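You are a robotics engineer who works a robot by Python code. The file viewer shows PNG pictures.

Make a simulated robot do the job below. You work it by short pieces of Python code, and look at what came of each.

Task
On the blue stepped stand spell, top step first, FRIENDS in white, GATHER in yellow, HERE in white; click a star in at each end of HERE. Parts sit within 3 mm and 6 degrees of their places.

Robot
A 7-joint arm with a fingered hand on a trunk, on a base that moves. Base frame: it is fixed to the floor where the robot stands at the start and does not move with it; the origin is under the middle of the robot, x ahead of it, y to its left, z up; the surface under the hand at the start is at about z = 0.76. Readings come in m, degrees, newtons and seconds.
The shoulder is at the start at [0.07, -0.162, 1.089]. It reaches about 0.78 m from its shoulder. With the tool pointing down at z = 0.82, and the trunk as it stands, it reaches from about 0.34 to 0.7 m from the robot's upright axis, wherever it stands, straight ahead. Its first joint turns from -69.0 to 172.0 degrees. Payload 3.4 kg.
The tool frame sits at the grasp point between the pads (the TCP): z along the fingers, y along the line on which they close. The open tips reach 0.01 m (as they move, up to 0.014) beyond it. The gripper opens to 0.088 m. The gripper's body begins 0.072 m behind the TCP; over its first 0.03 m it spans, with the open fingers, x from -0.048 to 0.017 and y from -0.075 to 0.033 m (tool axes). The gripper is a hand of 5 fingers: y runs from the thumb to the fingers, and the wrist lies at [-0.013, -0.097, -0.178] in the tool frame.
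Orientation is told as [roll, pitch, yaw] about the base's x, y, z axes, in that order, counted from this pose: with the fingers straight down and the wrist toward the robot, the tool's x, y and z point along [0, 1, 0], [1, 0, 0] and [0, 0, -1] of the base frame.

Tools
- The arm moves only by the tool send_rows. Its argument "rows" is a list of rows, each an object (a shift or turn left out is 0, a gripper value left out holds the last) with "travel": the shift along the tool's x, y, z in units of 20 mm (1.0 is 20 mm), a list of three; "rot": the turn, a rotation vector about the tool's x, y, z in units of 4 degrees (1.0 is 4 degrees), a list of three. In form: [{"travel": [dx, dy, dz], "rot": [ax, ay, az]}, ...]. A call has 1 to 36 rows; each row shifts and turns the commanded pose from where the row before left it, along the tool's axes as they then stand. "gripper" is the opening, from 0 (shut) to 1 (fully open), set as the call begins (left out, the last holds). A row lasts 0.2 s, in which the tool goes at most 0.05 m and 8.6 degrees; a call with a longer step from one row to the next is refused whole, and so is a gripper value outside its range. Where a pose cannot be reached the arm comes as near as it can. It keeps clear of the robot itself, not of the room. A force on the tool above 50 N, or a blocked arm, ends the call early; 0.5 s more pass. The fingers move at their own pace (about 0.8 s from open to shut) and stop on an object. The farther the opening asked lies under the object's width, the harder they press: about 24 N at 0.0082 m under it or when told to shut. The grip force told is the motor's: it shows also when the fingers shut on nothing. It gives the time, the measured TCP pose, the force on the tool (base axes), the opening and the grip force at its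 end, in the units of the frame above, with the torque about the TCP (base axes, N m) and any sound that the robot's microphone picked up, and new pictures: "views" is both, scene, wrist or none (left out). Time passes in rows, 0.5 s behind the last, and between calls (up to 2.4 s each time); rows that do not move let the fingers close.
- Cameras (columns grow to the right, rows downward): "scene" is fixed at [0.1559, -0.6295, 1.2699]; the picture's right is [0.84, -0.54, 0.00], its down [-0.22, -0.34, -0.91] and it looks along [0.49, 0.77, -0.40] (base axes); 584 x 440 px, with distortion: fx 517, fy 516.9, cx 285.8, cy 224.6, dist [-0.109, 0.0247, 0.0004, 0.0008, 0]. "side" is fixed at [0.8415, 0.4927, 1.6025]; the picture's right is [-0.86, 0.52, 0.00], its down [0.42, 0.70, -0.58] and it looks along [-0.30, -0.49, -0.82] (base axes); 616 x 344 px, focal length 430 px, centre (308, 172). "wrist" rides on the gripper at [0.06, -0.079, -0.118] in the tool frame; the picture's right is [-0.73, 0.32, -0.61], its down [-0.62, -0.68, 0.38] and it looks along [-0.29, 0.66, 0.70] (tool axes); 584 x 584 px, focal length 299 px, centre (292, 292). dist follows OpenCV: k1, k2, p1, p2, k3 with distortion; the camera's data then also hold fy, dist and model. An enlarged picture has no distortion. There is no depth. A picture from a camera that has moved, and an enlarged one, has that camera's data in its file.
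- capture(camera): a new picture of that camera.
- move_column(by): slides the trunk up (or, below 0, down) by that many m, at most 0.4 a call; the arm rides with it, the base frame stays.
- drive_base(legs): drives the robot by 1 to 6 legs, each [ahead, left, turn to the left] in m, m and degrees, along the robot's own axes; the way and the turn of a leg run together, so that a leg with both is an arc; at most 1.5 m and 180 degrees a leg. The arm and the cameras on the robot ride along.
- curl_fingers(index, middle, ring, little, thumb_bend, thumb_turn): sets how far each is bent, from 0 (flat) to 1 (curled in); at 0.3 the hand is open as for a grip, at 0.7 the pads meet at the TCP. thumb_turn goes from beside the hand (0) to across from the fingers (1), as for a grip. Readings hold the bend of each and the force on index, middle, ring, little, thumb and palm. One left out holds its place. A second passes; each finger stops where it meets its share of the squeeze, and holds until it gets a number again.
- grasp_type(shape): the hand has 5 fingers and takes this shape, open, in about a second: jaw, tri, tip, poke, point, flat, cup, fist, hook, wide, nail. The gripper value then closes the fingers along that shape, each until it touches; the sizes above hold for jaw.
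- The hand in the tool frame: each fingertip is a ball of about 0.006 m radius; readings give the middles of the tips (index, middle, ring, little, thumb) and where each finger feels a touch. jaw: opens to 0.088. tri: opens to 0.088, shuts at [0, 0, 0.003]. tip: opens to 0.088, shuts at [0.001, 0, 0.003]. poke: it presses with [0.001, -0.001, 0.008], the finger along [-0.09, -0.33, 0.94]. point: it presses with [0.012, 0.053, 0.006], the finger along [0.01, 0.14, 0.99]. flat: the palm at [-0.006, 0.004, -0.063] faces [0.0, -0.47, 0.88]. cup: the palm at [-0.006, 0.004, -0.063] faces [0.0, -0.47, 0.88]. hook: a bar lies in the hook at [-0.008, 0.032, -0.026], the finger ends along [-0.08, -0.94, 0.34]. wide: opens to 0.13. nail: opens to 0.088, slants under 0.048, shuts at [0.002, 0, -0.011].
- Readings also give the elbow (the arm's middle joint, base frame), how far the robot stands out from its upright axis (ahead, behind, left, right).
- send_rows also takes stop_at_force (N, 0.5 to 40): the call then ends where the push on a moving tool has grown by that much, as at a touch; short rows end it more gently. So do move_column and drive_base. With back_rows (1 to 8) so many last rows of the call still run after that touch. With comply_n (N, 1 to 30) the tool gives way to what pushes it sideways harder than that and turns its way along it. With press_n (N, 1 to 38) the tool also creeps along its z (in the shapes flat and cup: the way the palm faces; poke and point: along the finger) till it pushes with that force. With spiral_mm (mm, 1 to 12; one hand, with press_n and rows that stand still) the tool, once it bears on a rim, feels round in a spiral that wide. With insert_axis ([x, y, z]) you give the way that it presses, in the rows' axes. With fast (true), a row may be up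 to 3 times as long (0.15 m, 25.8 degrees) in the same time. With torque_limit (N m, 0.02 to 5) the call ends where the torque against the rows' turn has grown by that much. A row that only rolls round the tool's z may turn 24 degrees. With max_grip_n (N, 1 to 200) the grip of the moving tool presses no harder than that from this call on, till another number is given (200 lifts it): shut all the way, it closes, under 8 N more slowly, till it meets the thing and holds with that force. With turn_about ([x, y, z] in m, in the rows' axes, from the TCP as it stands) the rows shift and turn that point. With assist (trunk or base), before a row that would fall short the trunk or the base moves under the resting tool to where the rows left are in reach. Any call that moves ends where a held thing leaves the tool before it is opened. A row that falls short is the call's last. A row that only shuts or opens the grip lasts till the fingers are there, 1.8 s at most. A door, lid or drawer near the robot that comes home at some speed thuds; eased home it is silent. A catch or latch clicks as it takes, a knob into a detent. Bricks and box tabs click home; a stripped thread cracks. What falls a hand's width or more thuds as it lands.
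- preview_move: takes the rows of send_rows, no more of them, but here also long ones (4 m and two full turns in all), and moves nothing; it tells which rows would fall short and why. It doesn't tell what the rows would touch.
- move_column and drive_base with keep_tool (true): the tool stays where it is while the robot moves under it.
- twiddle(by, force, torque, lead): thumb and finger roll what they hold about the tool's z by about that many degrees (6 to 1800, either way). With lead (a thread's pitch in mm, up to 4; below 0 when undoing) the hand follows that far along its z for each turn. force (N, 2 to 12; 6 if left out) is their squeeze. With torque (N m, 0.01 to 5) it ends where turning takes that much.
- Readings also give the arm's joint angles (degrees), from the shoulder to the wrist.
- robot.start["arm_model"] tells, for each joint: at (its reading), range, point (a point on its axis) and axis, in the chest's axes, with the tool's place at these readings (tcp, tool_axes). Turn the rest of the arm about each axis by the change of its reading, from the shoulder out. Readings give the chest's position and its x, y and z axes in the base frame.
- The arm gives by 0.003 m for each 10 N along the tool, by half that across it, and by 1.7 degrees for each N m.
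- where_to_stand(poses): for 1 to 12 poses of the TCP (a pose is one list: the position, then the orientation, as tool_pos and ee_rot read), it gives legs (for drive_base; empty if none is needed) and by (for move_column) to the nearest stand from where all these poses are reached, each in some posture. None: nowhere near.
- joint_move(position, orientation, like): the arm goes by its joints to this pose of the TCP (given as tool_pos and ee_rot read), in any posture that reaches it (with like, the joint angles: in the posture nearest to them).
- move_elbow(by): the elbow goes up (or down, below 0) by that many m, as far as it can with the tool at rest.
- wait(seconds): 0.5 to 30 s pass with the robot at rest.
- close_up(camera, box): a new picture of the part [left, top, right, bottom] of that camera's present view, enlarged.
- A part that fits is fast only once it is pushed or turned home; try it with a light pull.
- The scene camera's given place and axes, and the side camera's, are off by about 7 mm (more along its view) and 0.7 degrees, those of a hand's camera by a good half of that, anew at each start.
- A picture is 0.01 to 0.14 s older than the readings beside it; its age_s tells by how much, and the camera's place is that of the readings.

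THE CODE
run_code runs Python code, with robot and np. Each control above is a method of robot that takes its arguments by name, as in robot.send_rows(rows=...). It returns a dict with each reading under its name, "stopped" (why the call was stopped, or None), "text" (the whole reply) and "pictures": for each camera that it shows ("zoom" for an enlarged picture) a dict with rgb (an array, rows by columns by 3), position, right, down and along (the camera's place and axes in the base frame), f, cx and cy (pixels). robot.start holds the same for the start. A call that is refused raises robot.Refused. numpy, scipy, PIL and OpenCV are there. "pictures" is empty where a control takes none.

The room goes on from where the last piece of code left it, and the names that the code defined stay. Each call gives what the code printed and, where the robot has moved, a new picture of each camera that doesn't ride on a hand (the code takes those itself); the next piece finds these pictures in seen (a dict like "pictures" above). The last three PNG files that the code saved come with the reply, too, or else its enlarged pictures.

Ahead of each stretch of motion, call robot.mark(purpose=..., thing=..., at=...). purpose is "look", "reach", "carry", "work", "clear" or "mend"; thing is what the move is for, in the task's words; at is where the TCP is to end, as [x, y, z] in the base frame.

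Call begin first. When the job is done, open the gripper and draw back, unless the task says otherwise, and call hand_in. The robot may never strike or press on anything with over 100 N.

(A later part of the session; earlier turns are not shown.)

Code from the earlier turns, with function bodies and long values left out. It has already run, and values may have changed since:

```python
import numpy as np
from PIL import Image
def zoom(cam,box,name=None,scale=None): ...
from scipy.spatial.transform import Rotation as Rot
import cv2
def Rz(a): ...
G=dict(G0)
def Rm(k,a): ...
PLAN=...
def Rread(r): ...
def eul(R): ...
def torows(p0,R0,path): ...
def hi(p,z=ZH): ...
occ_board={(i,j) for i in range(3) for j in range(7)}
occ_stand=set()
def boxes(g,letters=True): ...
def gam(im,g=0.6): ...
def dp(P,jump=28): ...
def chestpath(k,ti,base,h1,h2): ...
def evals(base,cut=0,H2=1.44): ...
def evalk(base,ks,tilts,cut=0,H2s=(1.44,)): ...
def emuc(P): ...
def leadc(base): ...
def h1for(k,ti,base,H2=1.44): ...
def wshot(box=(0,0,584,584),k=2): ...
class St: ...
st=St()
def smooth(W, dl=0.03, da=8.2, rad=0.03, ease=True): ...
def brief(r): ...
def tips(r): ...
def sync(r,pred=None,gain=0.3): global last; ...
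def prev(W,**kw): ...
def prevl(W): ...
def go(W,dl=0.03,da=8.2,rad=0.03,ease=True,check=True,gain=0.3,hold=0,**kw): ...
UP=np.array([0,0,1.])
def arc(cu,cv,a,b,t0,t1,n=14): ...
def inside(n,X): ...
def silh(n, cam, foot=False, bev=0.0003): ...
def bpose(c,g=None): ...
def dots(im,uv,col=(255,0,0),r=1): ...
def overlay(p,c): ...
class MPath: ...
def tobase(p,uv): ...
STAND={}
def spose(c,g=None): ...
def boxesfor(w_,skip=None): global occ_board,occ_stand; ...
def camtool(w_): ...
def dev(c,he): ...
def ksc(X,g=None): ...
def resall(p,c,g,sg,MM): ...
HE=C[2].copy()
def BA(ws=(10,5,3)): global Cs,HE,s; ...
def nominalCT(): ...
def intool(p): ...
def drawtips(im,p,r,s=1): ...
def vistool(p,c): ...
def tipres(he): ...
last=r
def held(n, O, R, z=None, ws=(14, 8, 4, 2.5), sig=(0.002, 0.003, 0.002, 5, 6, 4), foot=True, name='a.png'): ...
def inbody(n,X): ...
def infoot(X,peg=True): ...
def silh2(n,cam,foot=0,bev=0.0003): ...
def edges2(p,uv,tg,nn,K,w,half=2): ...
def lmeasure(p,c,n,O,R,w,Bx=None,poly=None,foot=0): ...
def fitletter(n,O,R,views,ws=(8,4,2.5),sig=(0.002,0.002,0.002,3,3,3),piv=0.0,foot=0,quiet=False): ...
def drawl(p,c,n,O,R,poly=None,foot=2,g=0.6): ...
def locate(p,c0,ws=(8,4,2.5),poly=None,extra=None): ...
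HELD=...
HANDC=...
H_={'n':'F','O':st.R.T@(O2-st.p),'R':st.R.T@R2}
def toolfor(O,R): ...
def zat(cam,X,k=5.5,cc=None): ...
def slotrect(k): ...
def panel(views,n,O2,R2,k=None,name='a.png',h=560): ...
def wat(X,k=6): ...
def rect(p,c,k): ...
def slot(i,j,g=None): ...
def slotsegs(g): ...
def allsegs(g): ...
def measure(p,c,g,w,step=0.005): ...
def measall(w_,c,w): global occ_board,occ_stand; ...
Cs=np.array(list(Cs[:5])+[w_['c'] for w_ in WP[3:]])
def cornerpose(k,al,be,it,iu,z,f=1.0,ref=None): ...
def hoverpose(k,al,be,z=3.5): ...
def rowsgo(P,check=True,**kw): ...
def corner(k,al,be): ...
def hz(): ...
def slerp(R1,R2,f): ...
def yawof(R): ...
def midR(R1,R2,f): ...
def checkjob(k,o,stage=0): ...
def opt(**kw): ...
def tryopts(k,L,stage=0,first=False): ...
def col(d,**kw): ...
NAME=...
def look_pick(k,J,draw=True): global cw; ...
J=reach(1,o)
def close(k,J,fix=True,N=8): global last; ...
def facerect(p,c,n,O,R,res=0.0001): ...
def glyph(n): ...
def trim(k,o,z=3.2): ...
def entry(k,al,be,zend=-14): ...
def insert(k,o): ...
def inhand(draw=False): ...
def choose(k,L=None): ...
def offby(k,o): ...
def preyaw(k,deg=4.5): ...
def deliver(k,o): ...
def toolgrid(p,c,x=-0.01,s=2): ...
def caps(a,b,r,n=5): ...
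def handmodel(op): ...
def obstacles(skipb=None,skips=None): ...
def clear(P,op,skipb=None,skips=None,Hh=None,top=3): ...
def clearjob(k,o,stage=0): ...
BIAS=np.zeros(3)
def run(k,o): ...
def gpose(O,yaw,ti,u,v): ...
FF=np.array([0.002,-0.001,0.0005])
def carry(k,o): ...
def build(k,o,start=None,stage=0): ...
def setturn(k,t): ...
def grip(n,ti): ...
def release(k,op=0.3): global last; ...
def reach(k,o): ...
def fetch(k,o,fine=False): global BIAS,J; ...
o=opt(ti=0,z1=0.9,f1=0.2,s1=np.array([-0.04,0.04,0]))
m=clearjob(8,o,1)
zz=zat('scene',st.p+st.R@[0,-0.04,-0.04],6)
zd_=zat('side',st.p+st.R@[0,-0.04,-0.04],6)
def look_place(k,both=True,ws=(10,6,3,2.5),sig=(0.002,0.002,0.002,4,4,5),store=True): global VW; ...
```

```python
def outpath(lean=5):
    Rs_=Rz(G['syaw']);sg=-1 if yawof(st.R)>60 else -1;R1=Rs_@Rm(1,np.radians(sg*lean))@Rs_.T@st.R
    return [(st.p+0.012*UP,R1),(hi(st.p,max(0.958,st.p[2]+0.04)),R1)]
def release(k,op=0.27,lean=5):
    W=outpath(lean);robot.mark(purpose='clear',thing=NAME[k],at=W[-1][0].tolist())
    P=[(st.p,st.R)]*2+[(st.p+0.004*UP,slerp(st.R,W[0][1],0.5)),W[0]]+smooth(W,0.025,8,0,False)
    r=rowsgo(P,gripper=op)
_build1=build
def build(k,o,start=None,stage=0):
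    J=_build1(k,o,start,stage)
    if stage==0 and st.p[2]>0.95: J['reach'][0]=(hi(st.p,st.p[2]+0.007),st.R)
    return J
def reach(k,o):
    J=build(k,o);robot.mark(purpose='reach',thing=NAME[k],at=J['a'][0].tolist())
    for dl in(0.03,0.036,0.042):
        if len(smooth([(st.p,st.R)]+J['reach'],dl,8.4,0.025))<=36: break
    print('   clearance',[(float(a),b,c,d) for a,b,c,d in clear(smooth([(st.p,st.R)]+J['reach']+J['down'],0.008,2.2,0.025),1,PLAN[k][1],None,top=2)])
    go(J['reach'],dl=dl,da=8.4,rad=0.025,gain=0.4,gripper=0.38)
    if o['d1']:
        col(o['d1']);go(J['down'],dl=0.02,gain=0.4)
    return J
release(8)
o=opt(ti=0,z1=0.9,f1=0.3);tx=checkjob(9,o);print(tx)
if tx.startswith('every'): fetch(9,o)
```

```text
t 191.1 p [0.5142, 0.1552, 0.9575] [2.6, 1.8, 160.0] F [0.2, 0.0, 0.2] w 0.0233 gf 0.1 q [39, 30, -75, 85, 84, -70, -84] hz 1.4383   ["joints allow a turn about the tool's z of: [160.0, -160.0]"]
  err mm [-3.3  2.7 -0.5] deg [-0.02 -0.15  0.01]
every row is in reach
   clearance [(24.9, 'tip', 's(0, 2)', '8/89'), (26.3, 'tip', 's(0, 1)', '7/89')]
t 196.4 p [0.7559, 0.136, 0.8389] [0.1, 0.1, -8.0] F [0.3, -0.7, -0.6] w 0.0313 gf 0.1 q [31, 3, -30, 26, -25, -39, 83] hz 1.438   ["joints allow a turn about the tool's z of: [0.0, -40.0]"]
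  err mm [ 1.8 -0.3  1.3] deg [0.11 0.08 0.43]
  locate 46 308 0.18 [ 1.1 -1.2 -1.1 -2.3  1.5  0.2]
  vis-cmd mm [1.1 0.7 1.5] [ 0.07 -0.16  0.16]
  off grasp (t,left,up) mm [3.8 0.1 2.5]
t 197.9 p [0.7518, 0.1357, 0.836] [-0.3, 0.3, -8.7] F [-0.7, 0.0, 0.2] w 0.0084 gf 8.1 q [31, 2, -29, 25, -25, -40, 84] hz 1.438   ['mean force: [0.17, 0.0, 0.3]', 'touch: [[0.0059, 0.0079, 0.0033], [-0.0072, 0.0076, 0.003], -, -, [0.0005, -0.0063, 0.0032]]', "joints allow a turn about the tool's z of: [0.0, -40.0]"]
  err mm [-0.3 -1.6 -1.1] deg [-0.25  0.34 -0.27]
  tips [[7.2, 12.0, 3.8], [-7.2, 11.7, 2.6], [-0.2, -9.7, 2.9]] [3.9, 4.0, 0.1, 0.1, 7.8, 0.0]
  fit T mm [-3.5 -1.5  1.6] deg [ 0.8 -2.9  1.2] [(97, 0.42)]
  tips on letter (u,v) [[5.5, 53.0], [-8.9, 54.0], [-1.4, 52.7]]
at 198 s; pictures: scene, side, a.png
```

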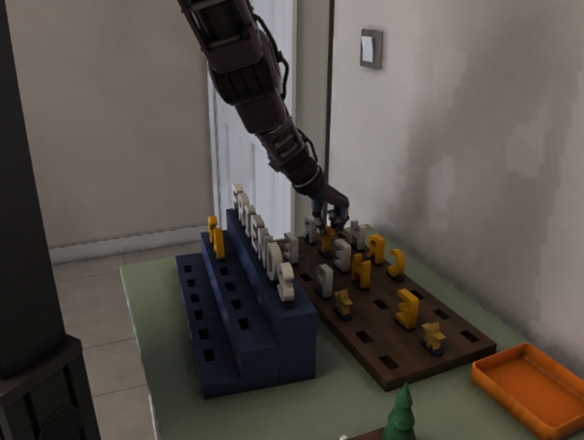

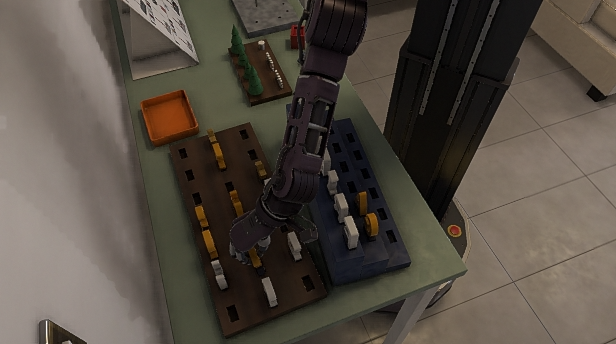

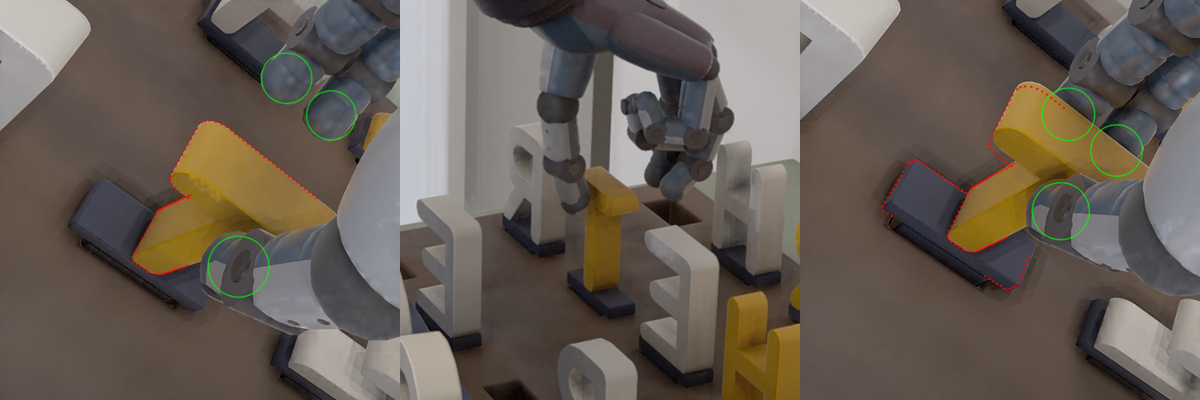

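```python
def look_grip(k):
    global VW
    n,c_,s_,t=PLAN[k];Ob,Rb=bpose(c_);occ_board.discard(c_)
    p=wshot((0,170,420,584),2);c,w_=locate(p,HE,poly=HELD);v=vistool(p,c);print('  vis-cmd mm',((v[0]-st.p)*1000).round(1));st.p,st.R=v
    Bx=boxes(G);occ_board.add(c_)
    VW=[(zoom('wrist',[165,275,335,445]),c,None,HANDC),(zat('scene',Ob+0.035*UP),Cs[0],Bx,None),(zat('side',Ob+0.035*UP),Cs[1],Bx,None)]
    T=np.array(last['fingertips'])[[0,1,4]];mid=(st.p+st.R@((T[0]+T[1])/4+T[2]/2)-Ob)@Rb
    R1=Rb@Rm(1,np.clip(mid[0]/(mid[2]+0.006),-0.08,0.08)*0.8)
    O2,R2=fitletter(n,Ob,R1,VW,(12,8,4,2.5),(0.001,0.001,0.0004,2,2,4),0,1)
    H_.update(n=n,O=st.R.T@(O2-st.p),R=st.R.T@R2)
    tp=(T-H_['O'])@H_['R']*1000;print('  tips on letter (u,v)',np.c_[-tp[:,1],tp[:,2]].round(1).tolist())
    panel(VW,n,O2,R2,None,h=400)
def close(k,J,fix=True,N=8):
    P=[J['a'] if fix else (st.p,st.R)]*5
    r=robot.send_rows(rows=torows(st.p,st.R,P),gripper=0,max_grip_n=N);brief(r);sync(r,P[-1],0);tips(r);look_grip(k)
def fetch(k,o,fine=False):
    global J,BIAS
    J=reach(k,o);e=look_pick(k,J)
    BIAS=(Rz(G['byaw'])@e/1000-FF)*[0.6,0.4,0]
    if abs(e).max()>4.5 or (fine and abs(e).max()>1.8):
        go([J['a']],dl=0.004,ease=False,gain=0,hold=1);e=look_pick(k,J)
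    if abs(e).max()<4.5: close(k,J,fix=abs(e).max()>0.8)
FF=np.array([0.001,-0.0005,0.0])
look_grip(9);m=clearjob(9,o,1)
```

```text
locate 52 315 0.17 [ 0.9 -0.3 -0.8 -0.5  0.4  1.8]
  vis-cmd mm [-0.2 -1.   0.2]
  fit T mm [-0.5  0.9  1.2] deg [ 1.2 -2.2  0.7] [(115, 0.31), (138, 0.32), (150, 0.26)]
  tips on letter (u,v) [[5.8, 54.2], [-8.6, 55.1], [-1.2, 53.1]]
   carry 14.3:letter-s(1, 1)@90/94 18.5:letter-board@0/94 18.7:letter-mid step@93/94
   entry 1.0:thumb-s(0, 2)@10/12 2.5:thumb-s(0, 3)@10/12 11.8:thumb-top step@11/12 | open -1.3:thumb-s(0, 2)@0/10 0.4:thumb-s(0, 3)@0/10
at 198 s; pictures: a.png
```

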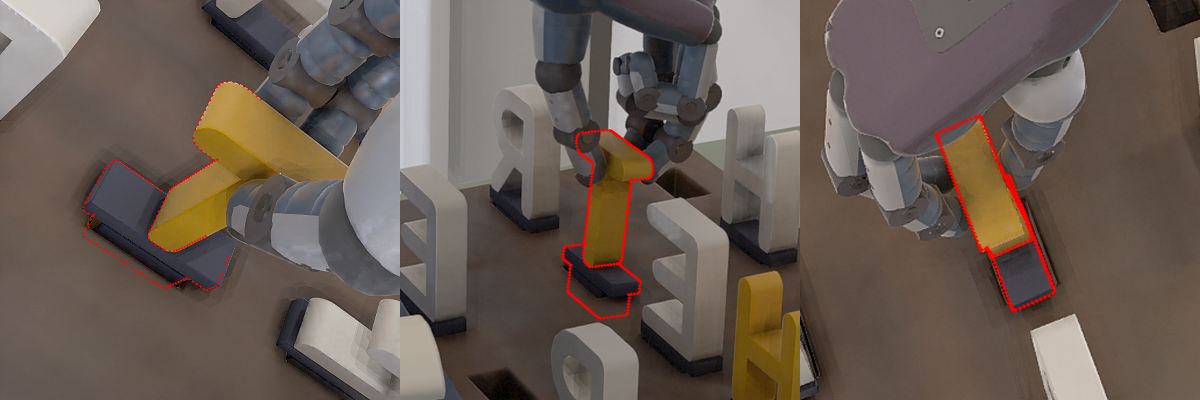

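```python
LEND=3
def cornerpose(k,al,be,it,iu,z,f=1.0,ref=None):
    O,R=spose(k);sx=np.sign(be);sy=-np.sign(al);fb=f+(1-f)*LEND/abs(be);Rl=R@Rm(0,np.radians(al*f))@Rm(1,np.radians(be*fb))
    C0=O+R@np.array([sx*(7.4-it),sy*(14.4-iu),z])/1000
    return C0-Rl@np.array([sx*0.007,sy*0.014,-0.012]),Rl
def entry(k,al,be,zend=-13.7):
    W=[(1.4,1.6,2.2,1),(1.4,1.6,1.0,1),(1.4,1.6,-0.6,1),(1.3,1.5,-1.2,1),(0.2,0.2,-1.3,1),(-0.7,-0.8,-1.6,1),(-0.7,-0.8,-2.8,0.85),(-0.4,-0.4,-4.3,0.55),(0.1,0.1,-6,0.25),(0.5,0.4,-8.5,0),(0.6,0.4,-11.5,0),(0.7,0.4,zend,0)]
    return [toolfor(*cornerpose(k,al,be,*w)) for w in W]
m=clearjob(9,o,1)
if m[0]>8 and m[1]>4: ok=run(9,o);print(clear([(st.p,st.R)],0,skips=(1,2)))
```

```text
carry 14.3:letter-s(1, 1)@90/94 18.5:letter-board@0/94 18.7:letter-mid step@93/94
   entry 6.4:thumb-s(0, 2)@11/12 7.5:thumb-s(0, 3)@11/12 15.4:thumb-top step@11/12 | open -1.3:thumb-s(0, 2)@0/10 0.4:thumb-s(0, 3)@0/10
rows 30
t 204.2 p [0.4928, 0.1005, 0.9077] [-4.4, 3.0, 162.3] F [0.4, -0.2, -0.9] w 0.0075 gf 8.1 q [26, 36, -70, 89, 76, -62, -95] hz 1.4366   ['touch: [[0.0065, 0.0083, 0.0034], [-0.0069, 0.0086, 0.0032], -, -, [0.0015, -0.0054, 0.0031]]', "joints allow a turn about the tool's z of: [120.0, -150.0]"]
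  err mm [-3.5  1.4 -0.3] deg [ 0.16 -0.11 -0.05]
  tips [[7.3, 11.1, 4.0], [-7.2, 11.7, 2.6], [1.0, -10.3, 2.9]] [4.1, 3.4, 0.0, 0.0, 7.3, 0.1]
  locate 233 233 0.14 [ 0.6  2.7 -0.2 -0.2  0.9  0. ]
  vis-cmd mm [ 0.2  0.1 -1. ] [ 0.1   0.03 -0.12]
  fit T mm [ 0.3 -0.5  0.4] deg [ 0.5  1.  -0.7] [(114, 1.0), (148, 0.37), (113, 0.3)]
  vs slot: peg mm [1.3 2.  8.5] deg [ 5.6 -7.  -1.1]
  corner inset t,u,z [1.6 2.6 6.3]
  off 1.0 3.3 1.4
t 207.6 p [0.5009, 0.1032, 0.8865] [1.1, -1.1, 163.3] F [0.7, 0.6, 2.0] w 0.0074 gf 8.3 q [28, 30, -70, 75, 83, -68, -103] hz 1.4366 STOP stopped in row 13: the force on the tool changed by as much as was asked; the commanded pose now lies on the row's line, as far along as the tool got ['touch: [[0.008, 0.0071, 0.0036], [-0.0074, 0.0068, 0.003], -, -, [0.0008, -0.0069, 0.0027]]', "joints allow a turn about the tool's z of: [130.0, -160.0]", "stopped in row 13: the force on the tool changed by as much as was asked; the commanded pose now lies on the row's line, as far along as the tool got"]
  err mm [-0.5  0.6  0.9] deg [0.31 0.02 0.02]
  tips [[7.9, 10.8, 2.7], [-7.1, 10.0, 2.9], [-0.1, -10.9, 2.8]] [4.3, 3.2, 0.1, 0.0, 8.0, 0.0]
  locate 154 154 0.3 [-2.3  2.5  3.1  8.2  2.9  2.9]
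  vis-cmd mm [ 0.  -1.2 -5.5] [-0.18  0.55  0.03]
  fit T mm [ 3.4 -0.7  3.5] deg [ 0.5  2.8 -0.9] [(26, 0.98), (118, 0.61), (71, 0.5)]
  vs slot: peg mm [ -0.7  -0.8 -14.3] deg [ 0.5  0.3 -0.8]
  seated [-0.6 -0.9 -2.3]
[(np.float64(7.0), 'thumb', 's(0, 2)', '0/1'), (np.float64(8.7), 'thumb', 's(0, 3)', '0/1'), (np.float64(12.2), 'thumb', 'top step', '0/1')]
at 208 s; pictures: scene, side, b.png, a.png
```

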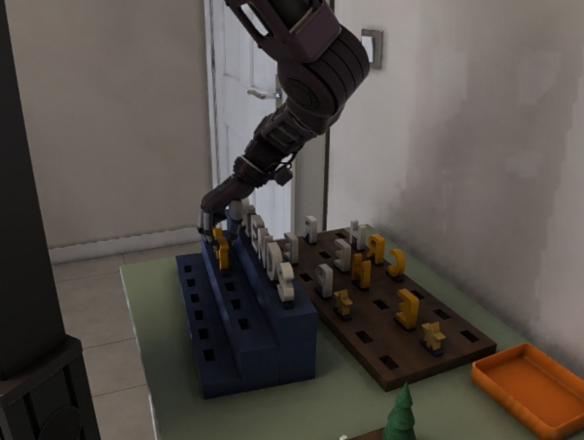

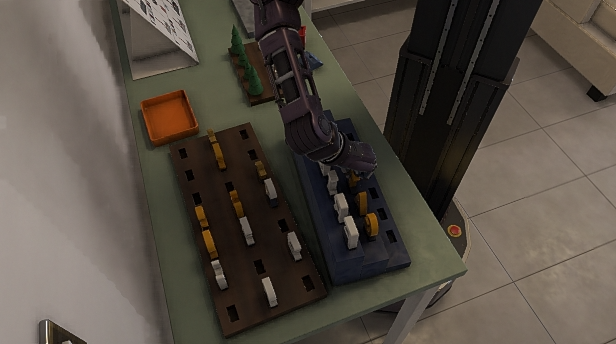

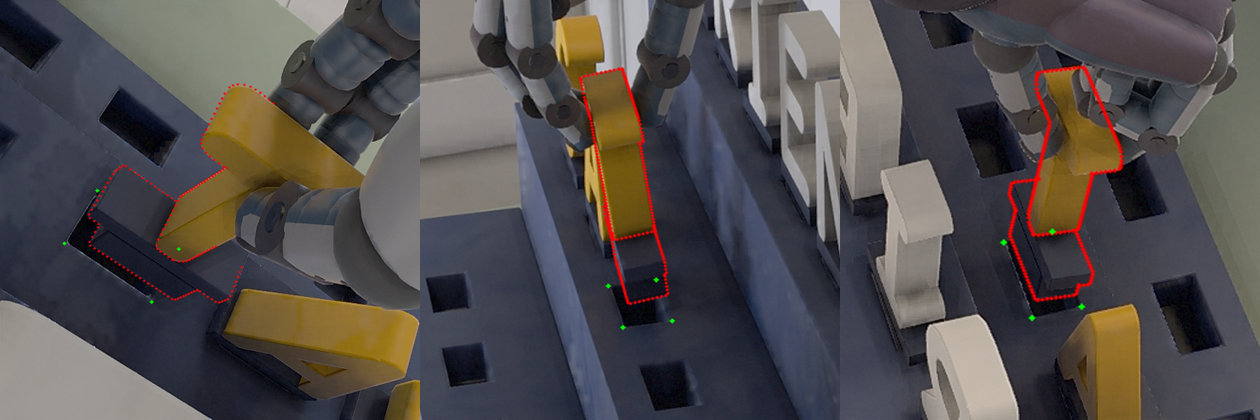

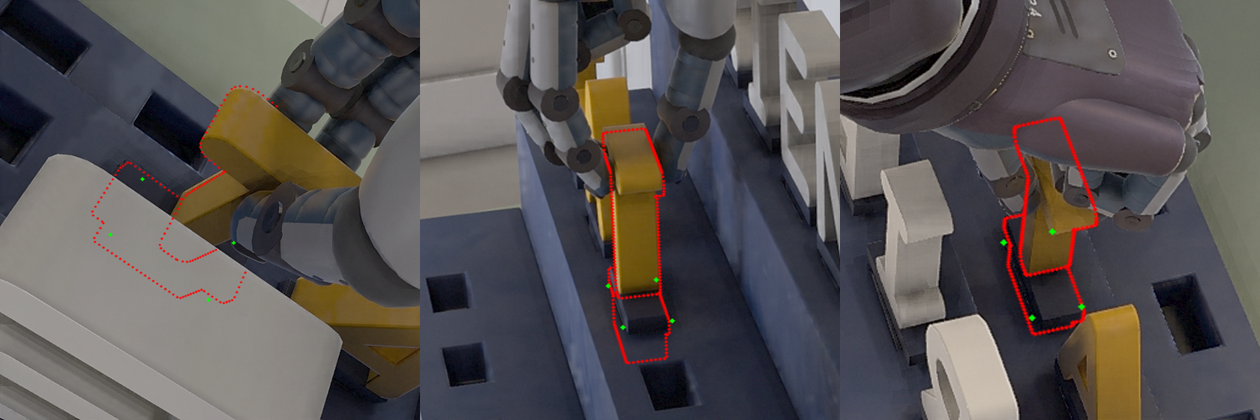

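```python
st.p=np.array(last['tool_pos'])+[0.001,-0.0012,0];st.R=Rread(last)
def seatfit(s_,n,O0=None,R0=None,quiet=False):
    O,R=spose(s_);had=s_ in occ_stand;occ_stand.discard(s_);Bx=boxes(G)
    if had: occ_stand.add(s_)
    V=[(zat('scene',O+0.035*UP),Cs[0],Bx,None),(zat('side',O+0.035*UP),Cs[1],Bx,None)]
    O2,R2=fitletter(n,O if O0 is None else O0,R if R0 is None else R0,V,(10,6,3,2.5),(0.0015,0.0015,0.002,3,3,3),0,1,quiet)
    d=R.T@(O2-O)*1000;a=Rot.from_matrix(R.T@R2).as_rotvec(degrees=True);print('  seat',n,s_,'mm',d.round(1),'deg',a.round(1));return V,O2,R2,d,a
def insert(k,o,force=4.5):
    s_=PLAN[k][2];robot.mark(purpose='work',thing=NAME[k],at=toolfor(*spose(s_))[0].tolist())
    P=entry(s_,o['al'],o['be']);P=smooth([(st.p,st.R),P[0]],0.003,2.5,0,False)+P[1:]
    r=rowsgo(P,stop_at_force=force);tips(r)
    if r['stopped']: st.p=st.p+[0.001,-0.0012,0]
    V,O2,R2,d,a=seatfit(s_,H_['n'],st.p+st.R@H_['O'],st.R@H_['R']);panel(V,H_['n'],O2,R2,s_,h=420)
    ok=d[2]<0.6 and abs(d[:2]).max()<1.8;print('  seated' if ok else '  NOT SEATED')
    if ok: occ_stand.add(s_);STAND[s_]=PLAN[k][0]
    return ok
def deliver(k,o):
    carry(k,o)
    if last['stopped']: return False
    Image.open('a.png').resize((1260,420)).save('b.png')
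    d,z,a=offby(k,o);print('  off',round(d,1),round(z,1),round(a,1))
    if d>9 or a>9 or z<-2: return False
    if d>4.5 or a>5: trim(k,o)
    E=entry(PLAN[k][2],o['al'],o['be']);cl=clear(E,0,top=1)[0];print('  entry clearance',cl)
    if cl[0]<2: return False
    return insert(k,o)
V,O2,R2,d,a=seatfit((1,2),'T');panel(V,'T',O2,R2,(1,2),h=420)
setturn(10,1)
for uv in[(0,33),(7.5,33),(7.5,35),(4,35)]:
    _g=grip;grip=lambda n,ti,uv=uv:uv
    print(uv);clearjob(10,opt(ti=0,z1=0.9,f1=0.3));grip=_g
```

```text
fit T mm [-0.3 -0.3 -0.9] deg [-0.1 -0.1 -1.3] [(149, 0.16), (71, 0.27)]
  seat T (1, 2) mm [-0.3 -0.3 -0.9] deg [-0.1 -0.1 -1.3]
(0, 33)
   reach 8.2:thumb-s(0, 2)@0/98 9.6:thumb-s(0, 3)@0/98 11.3:tip-s(0, 2)@0/98
   carry 15.0:letter-s(1, 2)@96/97 18.3:letter-board@0/97 18.7:letter-mid step@96/97
   entry 7.0:ring-s(1, 2)@11/12 7.1:palm-s(0, 3)@11/12 10.9:thumb-top step@11/12 | open 0.1:thumb-top step@0/10 1.6:tip-top step@0/10
(7.5, 33)
   reach 8.2:thumb-s(0, 2)@0/98 9.6:thumb-s(0, 3)@0/98 11.3:tip-s(0, 2)@0/98
   carry 15.0:letter-s(1, 2)@93/97 18.3:letter-board@0/97 18.3:letter-s(0, 4)@70/97
   entry 3.9:ring-s(1, 2)@11/12 7.1:palm-s(0, 3)@11/12 10.9:thumb-top step@11/12 | open 0.1:thumb-top step@0/10 1.6:tip-top step@0/10
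(7.5, 35)
   reach 8.2:thumb-s(0, 2)@0/98 9.6:thumb-s(0, 3)@0/98 11.3:tip-s(0, 2)@0/98
   carry 15.0:letter-s(1, 2)@93/97 18.3:letter-board@0/97 18.3:letter-s(0, 4)@70/97
   entry 5.0:ring-s(1, 2)@11/12 8.8:palm-s(0, 3)@11/12 11.1:thumb-top step@11/12 | open 0.5:thumb-top step@0/10 2.0:tip-top step@0/10
(4, 35)
   reach 8.2:thumb-s(0, 2)@0/98 9.6:thumb-s(0, 3)@0/98 11.3:tip-s(0, 2)@0/98
   carry 15.0:letter-s(1, 2)@96/97 18.3:letter-board@0/97 18.6:letter-s(0, 4)@71/97
   entry 7.4:ring-s(1, 2)@11/12 8.8:palm-s(0, 3)@11/12 11.1:thumb-top step@11/12 | open 0.5:thumb-top step@0/10 2.0:tip-top step@0/10
at 208 s; pictures: a.png
```

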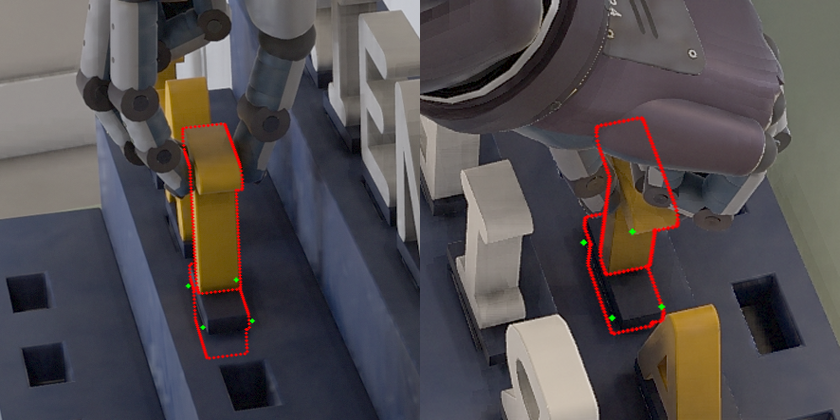

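```python
_grip3=grip
def grip(n,ti):
    if n=='H': return (6,34.6)
    return _grip3(n,ti)
release(9)
o=tryopts(10,[dict(ti=-8,z1=0.9,f1=0.3),dict(ti=-8,z1=0.9,f1=0.3,d1=-0.06,d2=0.06),dict(ti=0,z1=0.9,f1=0.3)],first=True)
if o: m=clearjob(10,o);fetch(10,o,True)
```

```text
t 210.1 p [0.4999, 0.1016, 0.9582] [1.4, 4.1, 163.3] F [-0.2, 0.0, 0.1] w 0.0239 gf 0.1 q [34, 38, -74, 97, 78, -69, -84] hz 1.437   ["joints allow a turn about the tool's z of: [150.0, -140.0]"]
  err mm [-2.  -0.4  0.2] deg [-0.37 -0.1  -0.02]
{'ti': -8, 'z1': 0.9, 'f1': 0.3} OK
   reach 19.6:finger-b(2, 3)@80/81 27.8:tip-s(0, 3)@0/81 28.1:tip-board@80/81
   carry 15.0:letter-s(1, 2)@93/97 18.3:letter-board@0/97 18.5:letter-s(0, 4)@71/97
   entry 9.3:palm-s(0, 3)@11/12 10.7:ring-s(1, 2)@11/12 11.0:thumb-top step@11/12 | open 0.3:thumb-top step@0/10 1.8:tip-top step@0/10
   clearance [(19.6, 'finger', 'b(2, 3)', '92/93'), (24.9, 'tip', 's(0, 3)', '6/93')]
t 215.6 p [0.7293, -0.0063, 0.8165] [-8.1, 0.0, -8.2] F [0.1, 0.1, -0.5] w 0.0331 gf 0.0 q [12, 15, -21, 51, -22, -45, 71] hz 1.4366   ["joints allow a turn about the tool's z of: [30.0, -50.0]"]
  err mm [-2.6  0.5 -0.4] deg [-0.1   0.01  0.23]
  locate 7 225 0.11 [-0.2 -1.4 -1.1 -2.   0.8  0.2]
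  vis-cmd mm [-0.7  1.1  1.1] [-0.07 -0.11  0.02]
  off grasp (t,left,up) mm [-0.8  0.7  1. ]
t 217.1 p [0.73, -0.0078, 0.8158] [-8.3, 0.0, -8.3] F [-0.3, -0.4, 0.6] w 0.009 gf 8.3 q [12, 15, -21, 50, -23, -45, 71] hz 1.4366   ['mean force: [0.02, 0.18, 0.3]', 'touch: [[0.0077, 0.0057, 0.0031], [-0.0078, 0.0061, 0.0034], -, -, [0.0002, -0.0075, 0.0029]]', "joints allow a turn about the tool's z of: [30.0, -50.0]"]
  err mm [-0.9 -1.5 -1.1] deg [-0.3   0.04  0.13]
  tips [[9.0, 10.3, 2.9], [-7.9, 9.4, 3.4], [0.0, -12.1, 1.6]] [3.5, 3.5, 0.0, 0.1, 7.1, 0.1]
  locate 6 218 0.13 [-1.2  0.4 -1.1 -1.4 -0.1  0.3]
  vis-cmd mm [-0.5 -0.5 -0.3]
  fit H mm [-1.   0.4  0.4] deg [ 0.4 -1.7 -0.5] [(126, 0.44), (158, 0.42), (179, 0.55)]
  tips on letter (u,v) [[2.6, 33.4], [-14.3, 35.1], [-6.4, 34.5]]
at 217 s; pictures: scene, side, a.png
```

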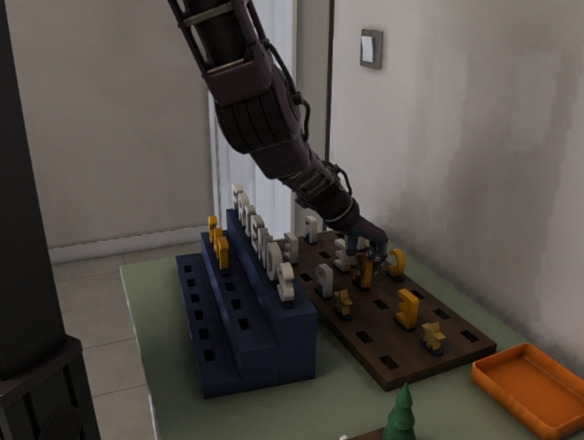

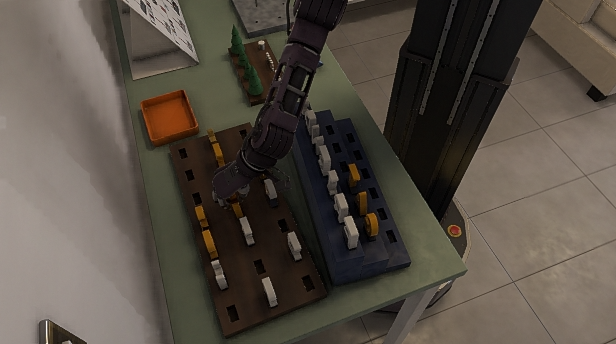

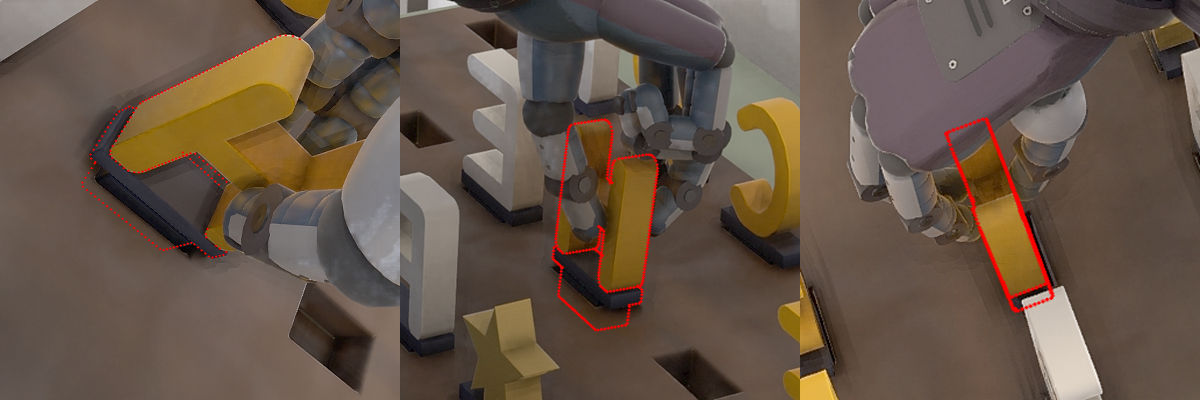

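```python
m=clearjob(10,o,1)
if m[0]>8 and m[1]>2: ok=run(10,o);print(clear([(st.p,st.R)],0,skips=(1,3)))
```

```text
carry 14.9:letter-s(1, 2)@96/97 16.6:thumb-s(0, 4)@96/97 18.5:letter-board@0/97
   entry 2.4:palm-s(0, 3)@11/12 5.4:palm-s(0, 4)@11/12 6.6:thumb-top step@11/12 | open -4.0:thumb-top step@0/10 -2.5:tip-top step@0/10
rows 31
t 223.6 p [0.4802, 0.0527, 0.8904] [-12.7, 4.3, 163.4] F [0.5, -0.5, 0.2] w 0.0091 gf 7.5 q [19, 45, -72, 95, 76, -49, -105] hz 1.4366   ['touch: [[0.0065, 0.0048, 0.0032], [-0.0072, 0.0057, 0.0033], -, -, [0.0002, -0.0077, 0.0029]]', "joints allow a turn about the tool's z of: [120.0, -130.0]"]
  err mm [-0.5  0.8  2. ] deg [ 0.12  0.21 -0.4 ]
  tips [[6.6, 8.6, 3.3], [-6.3, 9.0, 2.9], [0.0, -12.1, 1.6]] [4.2, 4.0, 0.1, 0.1, 8.0, 0.0]
  locate 205 205 0.13 [ 1.3  1.2 -0.9 -2.8  0.3  1.9]
  vis-cmd mm [2.5 0.  2.5] [ 0.11  0.31 -0.51]
  fit H mm [ 0.8 -0.1  0.4] deg [-0.1  0.4  0.1] [(104, 0.46), (131, 0.15), (115, 0.32)]
  vs slot: peg mm [ 2.1  1.7 12.1] deg [ 4.9 -7.3 -0.7]
  corner inset t,u,z [ 2.5  2.3 10.1]
  off 1.3 6.9 0.8
  entry clearance (np.float64(2.7), 'palm', 's(0, 3)', '11/12')
t 226.7 p [0.4831, 0.055, 0.8663] [-7.9, -0.2, 164.3] F [1.0, -0.3, 3.9] w 0.0088 gf 7.6 q [21, 40, -72, 83, 85, -55, -113] hz 1.4366   ['touch: [[0.0084, 0.0044, 0.0033], [-0.007, 0.0042, 0.0032], -, -, [-0.001, -0.0076, 0.0023]]', "joints allow a turn about the tool's z of: [120.0, -150.0]"]
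  err mm [-2.5  1.2  0.8] deg [0.15 0.09 0.24]
  tips [[8.3, 8.7, 2.9], [-6.3, 9.0, 2.9], [-1.5, -11.9, 1.3]] [3.9, 4.1, 0.0, 0.0, 9.1, 0.0]
  fit H mm [ 0.1 -0.8  1.1] deg [-0.4 -0.7  0.6] [(134, 0.19), (64, 0.36)]
  seat H (1, 3) mm [-0.3 -0.8 -0.3] deg [-0.4 -3.7  0.6]
  seated
[(np.float64(2.7), 'palm', 's(0, 3)', '0/1'), (np.float64(5.7), 'palm', 's(0, 4)', '0/1'), (np.float64(7.1), 'thumb', 'top step', '0/1')]
at 227 s; pictures: scene, side, b.png, a.png
```

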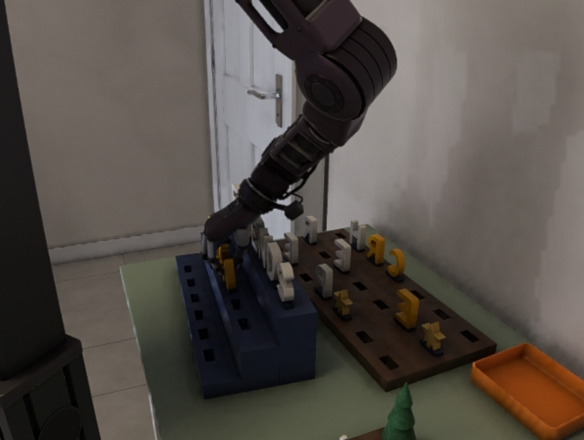

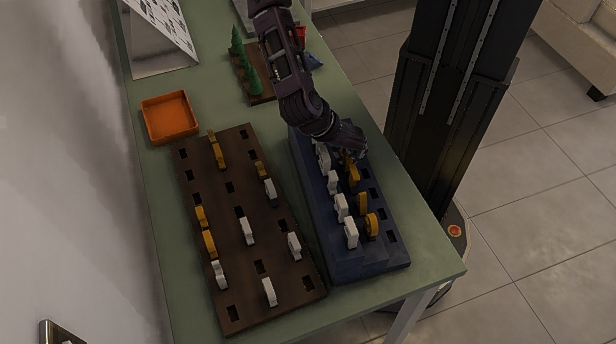

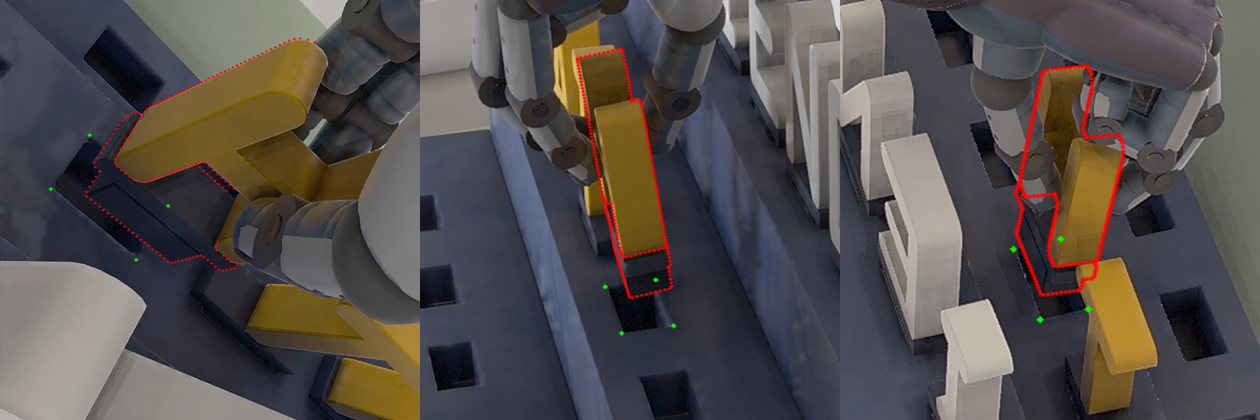

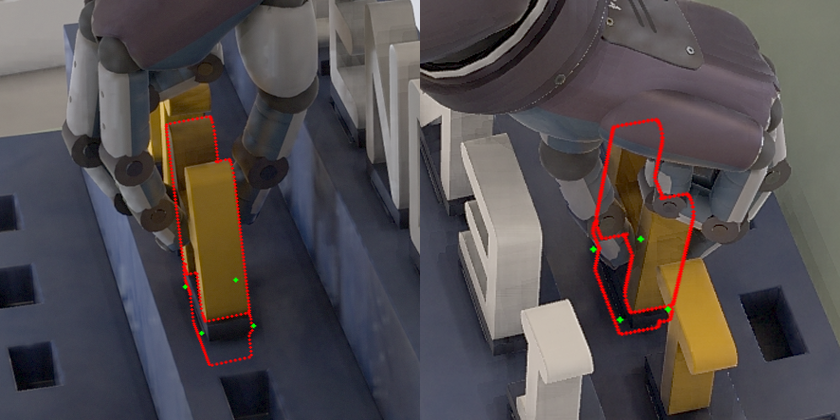

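```python
def choose(k,ti0=0):
    L=[]
    up_=max(0,1.44-hz())
    for d1 in (0,-0.05,-0.1):
        if hz()+d1<1.27: continue
        for d2 in sorted({0,round(min(0.11,up_-d1),3) if up_-d1>0.02 else 0}):
            for ti in (ti0,ti0+10):
                for ex in (dict(z1=0.9,f1=0.3),dict(z1=0.9,f1=0.5,s1=np.array([0.0,0.04,0])),dict(z1=0.9,f1=0.15,sh=np.array([0.03,0.03,0]))):
                    L.append(dict(ti=ti,d1=d1,d2=d2,**ex))
    return tryopts(k,L,first=True)
release(10,0.25)
seatfit((1,3),'H',quiet=True)
o=choose(11)
if o: m=clearjob(11,o);fetch(11,o)
```

```text
t 230.3 p [0.4841, 0.0528, 0.9572] [-7.9, 4.9, 164.3] F [-0.3, 0.6, -0.3] w 0.0201 gf 0.1 q [25, 50, -71, 109, 74, -60, -90] hz 1.4365   ["joints allow a turn about the tool's z of: [130.0, -130.0]"]
  err mm [-1.5 -1.  -0.8] deg [ 0.16 -0.02  0.26]
  seat H (1, 3) mm [-0.4 -0.6 -0.6] deg [-0.  -0.   0.4]
{'ti': 0, 'd1': 0, 'd2': 0, 'z1': 0.9, 'f1': 0.3} OK
   reach 26.5:tip-s(0, 4)@0/81 30.4:tip-s(0, 3)@6/81 38.3:ring-b(1, 6)@80/81
   carry 15.0:letter-s(1, 3)@94/95 18.3:letter-board@0/95 18.6:letter-mid step@94/95
   entry 15.7:thumb-s(0, 4)@11/12 16.5:thumb-s(0, 5)@11/12 21.2:tip-s(1, 3)@11/12 | open 7.5:thumb-s(0, 4)@0/10 8.6:thumb-s(0, 5)@0/10
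   clearance [(25.0, 'tip', 's(0, 4)', '6/91'), (27.7, 'tip', 's(0, 3)', '4/91')]
t 235.9 p [0.7107, -0.1388, 0.836] [0.0, -0.2, -8.2] F [0.4, 0.3, -0.8] w 0.0298 gf 0.1 q [-7, 25, 0, 68, -3, -33, 51] hz 1.4386   ["joints allow a turn about the tool's z of: [100.0, -40.0]"]
  err mm [-1.3  2.1 -1.1] deg [-0.03 -0.2   0.23]
  locate 53 53 0.07 [-0.5 -1.5 -2.2  0.5 -0.1  0.1]
  vis-cmd mm [-0.3  2.6  0.5] [ 0.01 -0.11  0.1 ]
  off grasp (t,left,up) mm [-0.3  3.   0. ]
t 237.4 p [0.7121, -0.1415, 0.8371] [0.0, -0.1, -8.2] F [0.5, -0.4, 0.4] w 0.0082 gf 8.0 q [-8, 25, 0, 68, -3, -32, 51] hz 1.4385   ['mean force: [-0.13, -0.05, 0.24]', 'touch: [[0.008, 0.0077, 0.003], [-0.0073, 0.0075, 0.0027], -, -, [-0.0003, -0.0063, 0.003]]', "joints allow a turn about the tool's z of: [100.0, -40.0]"]
  err mm [ 1.1 -1.1 -0. ] deg [-0.01 -0.1   0.23]
  tips [[8.6, 10.7, 2.5], [-8.1, 11.1, 3.4], [-0.1, -10.6, 3.7]] [3.8, 4.2, 0.0, 0.0, 8.2, 0.0]
  locate 50 50 0.06 [ 0.1 -2.  -1.3  0.5 -0.7  0.5]
  vis-cmd mm [ 0.4  0.4 -0.1]
  fit E mm [-1.2  0.7  0.6] deg [ 0.1 -1.3 -1.3] [(130, 0.66), (197, 0.52), (185, 0.39)]
  tips on letter (u,v) [[8.4, 55.4], [-8.3, 54.5], [-0.8, 52.7]]
at 237 s; pictures: scene, side, a.png
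```

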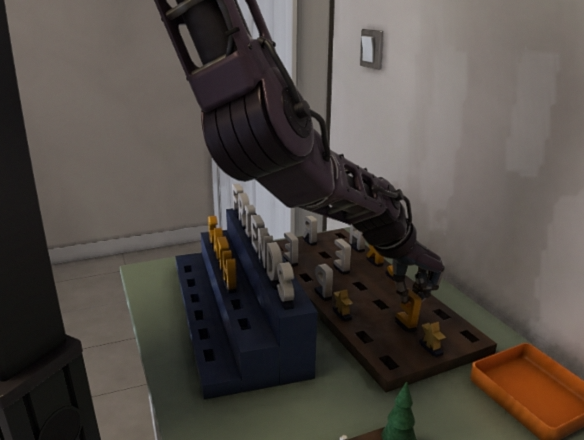

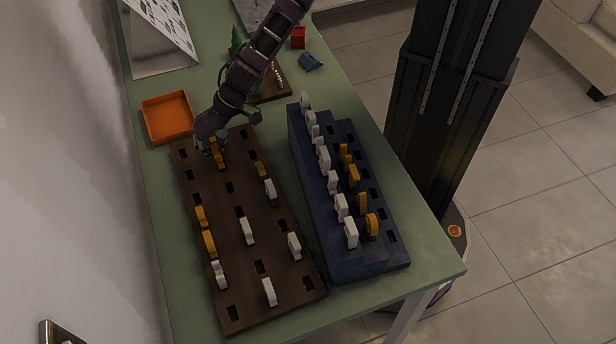

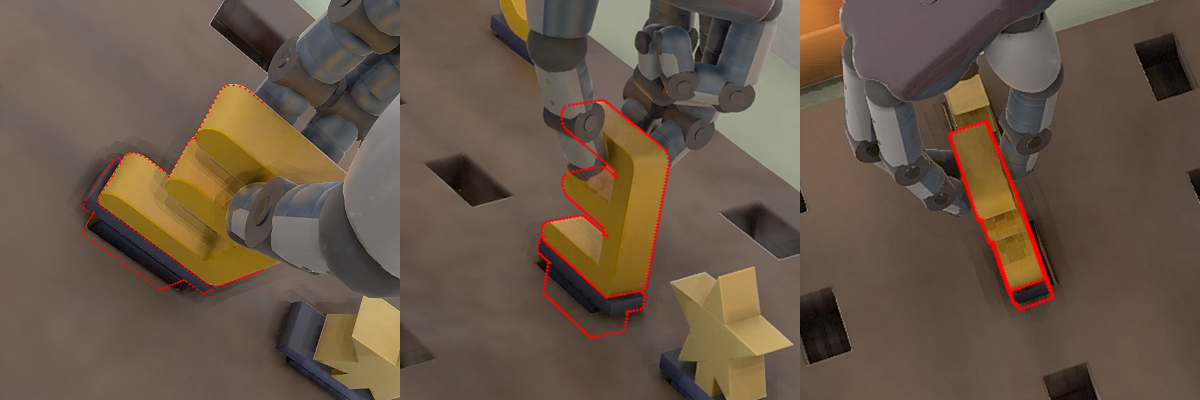

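```python
def go_deliver(k,o,slot_=None):
    m=clearjob(k,o,1)
    if m[0]>8 and m[1]>2:
        ok=run(k,o);return ok
ok=go_deliver(11,o)
```

```text
carry 13.9:letter-s(1, 3)@94/96 18.5:letter-board@0/96 18.6:letter-mid step@95/96
   entry 8.1:thumb-s(0, 4)@11/12 9.0:thumb-s(0, 5)@11/12 16.6:thumb-top step@11/12 | open 0.2:thumb-s(0, 4)@0/10 1.6:thumb-s(0, 5)@0/10
rows 31
t 244.0 p [0.4597, -0.008, 0.9095] [-4.8, 3.6, 164.5] F [0.2, -0.1, -0.2] w 0.0059 gf 7.9 q [4, 50, -55, 103, 71, -63, -103] hz 1.4382   ['touch: [[0.007, 0.0079, 0.0034], [-0.0069, 0.0078, 0.0041], -, -, [-0.0003, -0.0059, 0.0024]]', "joints allow a turn about the tool's z of: [120.0, -120.0]"]
  err mm [-2.1 -0.6  1.4] deg [ 0.11  0.38 -0.16]
  tips [[6.6, 11.0, 3.5], [-6.6, 11.3, 3.7], [-0.9, -10.4, 3.2]] [4.3, 3.9, 0.0, 0.0, 8.2, 0.1]
  locate 176 176 0.11 [-0.4  1.4 -1.2 -2.8  0.4  0.3]
  vis-cmd mm [ 0.9 -2.4  1.6] [ 0.16  0.38 -0.23]
  fit E mm [-0.5  0.3 -0.3] deg [-1.7  1.2  1.6] [(120, 0.36), (166, 0.22), (116, 0.14)]
  vs slot: peg mm [-0.8 -1.5 10.1] deg [ 3.2 -6.4  0.9]
  corner inset t,u,z [-0.1 -1.2  8.5]
  off 3.1 4.9 2.7
  entry clearance (np.float64(8.6), 'thumb', 's(0, 5)', '11/12')
t 246.7 p [0.461, -0.0096, 0.8993] [-4.9, 3.5, 163.4] F [-0.5, 0.8, -0.4] w 0.0084 gf 7.7 q [4, 49, -55, 101, 71, -61, -104] hz 1.4381 STOP stopped in row 11: the force on the tool changed by as much as was asked; the commanded pose now lies on the row's line, as far along as the tool got ['touch: [[0.0063, 0.0092, -0.0037], [-0.0067, 0.0086, 0.0068], -, -, [-0.001, -0.0045, 0.0003]]', "joints allow a turn about the tool's z of: [120.0, -120.0]", "stopped in row 11: the force on the tool changed by as much as was asked; the commanded pose now lies on the row's line, as far along as the tool got"]
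  err mm [-8.2 -3.5 12.7] deg [ 2.1  -4.13 -0.04]
  tips [[6.5, 8.7, 1.4], [-6.5, 8.7, 2.7], [-0.7, -6.3, 0.9]] [3.2, 4.4, 0.1, 0.0, 11.3, 0.0]
  fit E mm [0.3 0.4 0.9] deg [-2.3  0.5  0. ] [(65, 0.93), (52, 0.28)]
  seat E (1, 4) mm [-2.4 -3.  12.5] deg [ 0.9 -5.9 -0.2]
  NOT SEATED
at 247 s; pictures: scene, side, b.png, a.png
```

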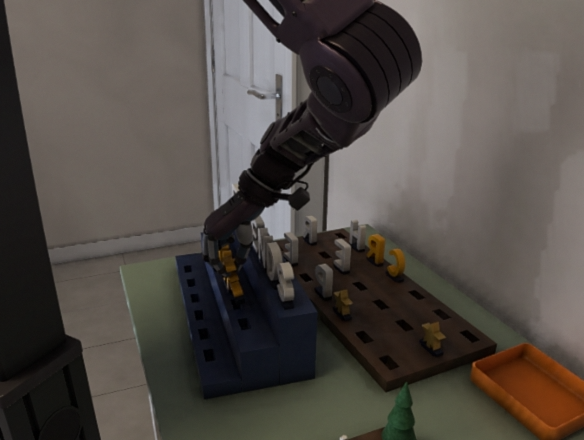

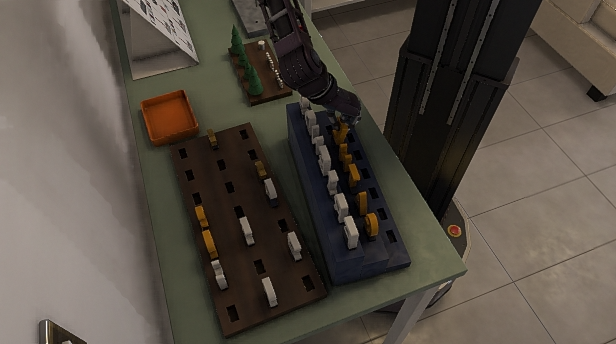

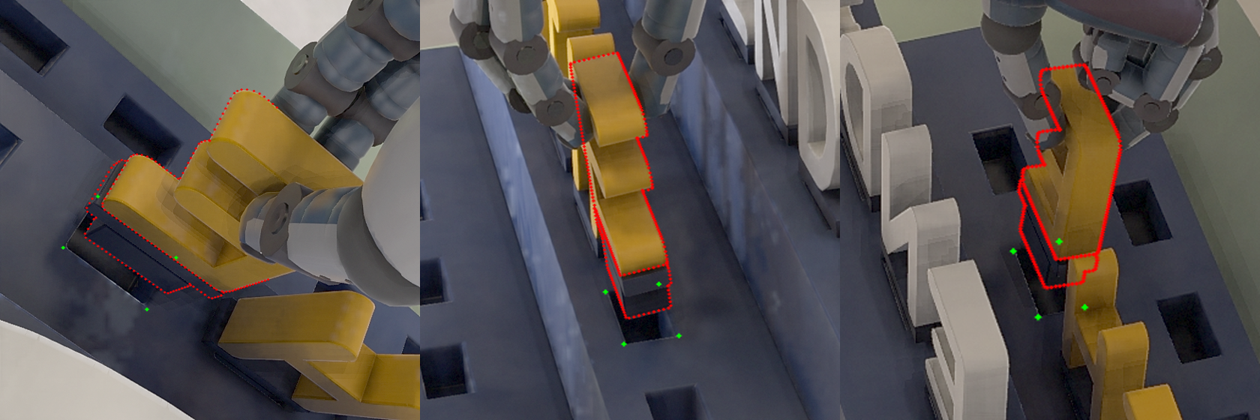

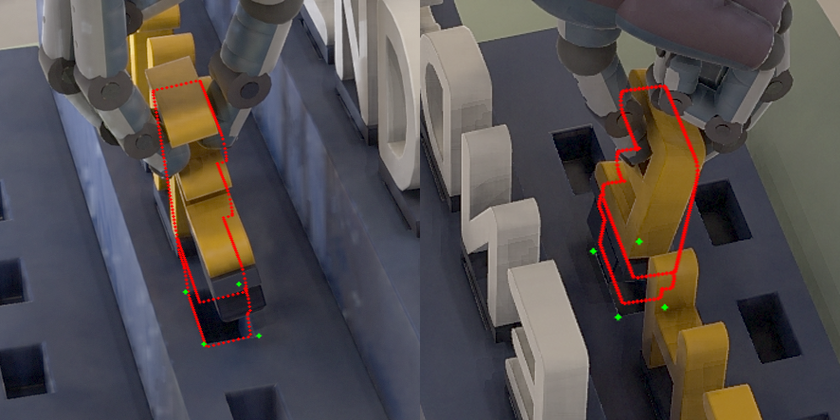

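```python
s_=(1,4);O,R=spose(s_)
p=wshot((0,170,420,584),2);c,w_=locate(p,HE,poly=HELD);v=vistool(p,c);print((v[0]-st.p)*1000,eul(v[1]))
Bx=boxes(G);VW=[(zoom('wrist',[165,275,335,445]),c,Bx,HANDC),(zat('scene',O+0.04*UP),Cs[0],Bx,None),(zat('side',O+0.04*UP),Cs[1],Bx,None)]
best_=[]
O1=v[0]+v[1]@H_['O'];R1=v[1]@H_['R'];pv=O1+R1@[0,0,0.053]
for dl_ in(-6,-12):
  for dz in(0.004,0.008):
    R_=R1@Rm(1,np.radians(dl_));O_=pv+dz*UP-R_@[0,0,0.053]
    O2,R2=fitletter('E',O_,R_,VW,(16,12,8,4,2.5),(0.004,0.004,0.004,8,8,8),0.055,1);best_.append((O2,R2))
    print((R.T@(O2-0.012*R2[:,2]-O)*1000).round(1),Rot.from_matrix(R.T@R2).as_rotvec(degrees=True).round(1))
panel(VW,'E',*best_[-1],s_,h=600)
```

```text
locate 158 158 0.1 [-0.9  1.  -1.5 -1.9  0.3  0.3]
[ 1.193  -0.5174 -0.3322] [-4.870081923514386, 3.630297021239942, 163.34805967324786]
  fit E mm [-1.4  2.8  5.8] deg [-3.9  0.6  0.5] [(131, 0.54), (163, 0.17), (122, 0.21)]
[ 3.7 -4.9  9.8] [ -0.8 -11.9  -0.2]
  fit E mm [-2.2  2.6  1.9] deg [-3.9  0.6  0.5] [(131, 0.54), (163, 0.17), (122, 0.21)]
[ 3.7 -4.9  9.8] [ -0.8 -11.9  -0.2]
  fit E mm [-0.6  2.8  5.9] deg [-3.8  6.6  0.7] [(130, 0.53), (163, 0.17), (122, 0.21)]
[ 3.7 -4.9  9.8] [ -0.8 -11.9  -0.2]
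  fit E mm [-1.8  2.6  2.2] deg [-3.8  6.6  0.7] [(131, 0.54), (163, 0.17), (122, 0.21)]
[ 3.7 -4.9  9.8] [ -0.8 -11.9  -0.2]
at 247 s; pictures: a.png
```

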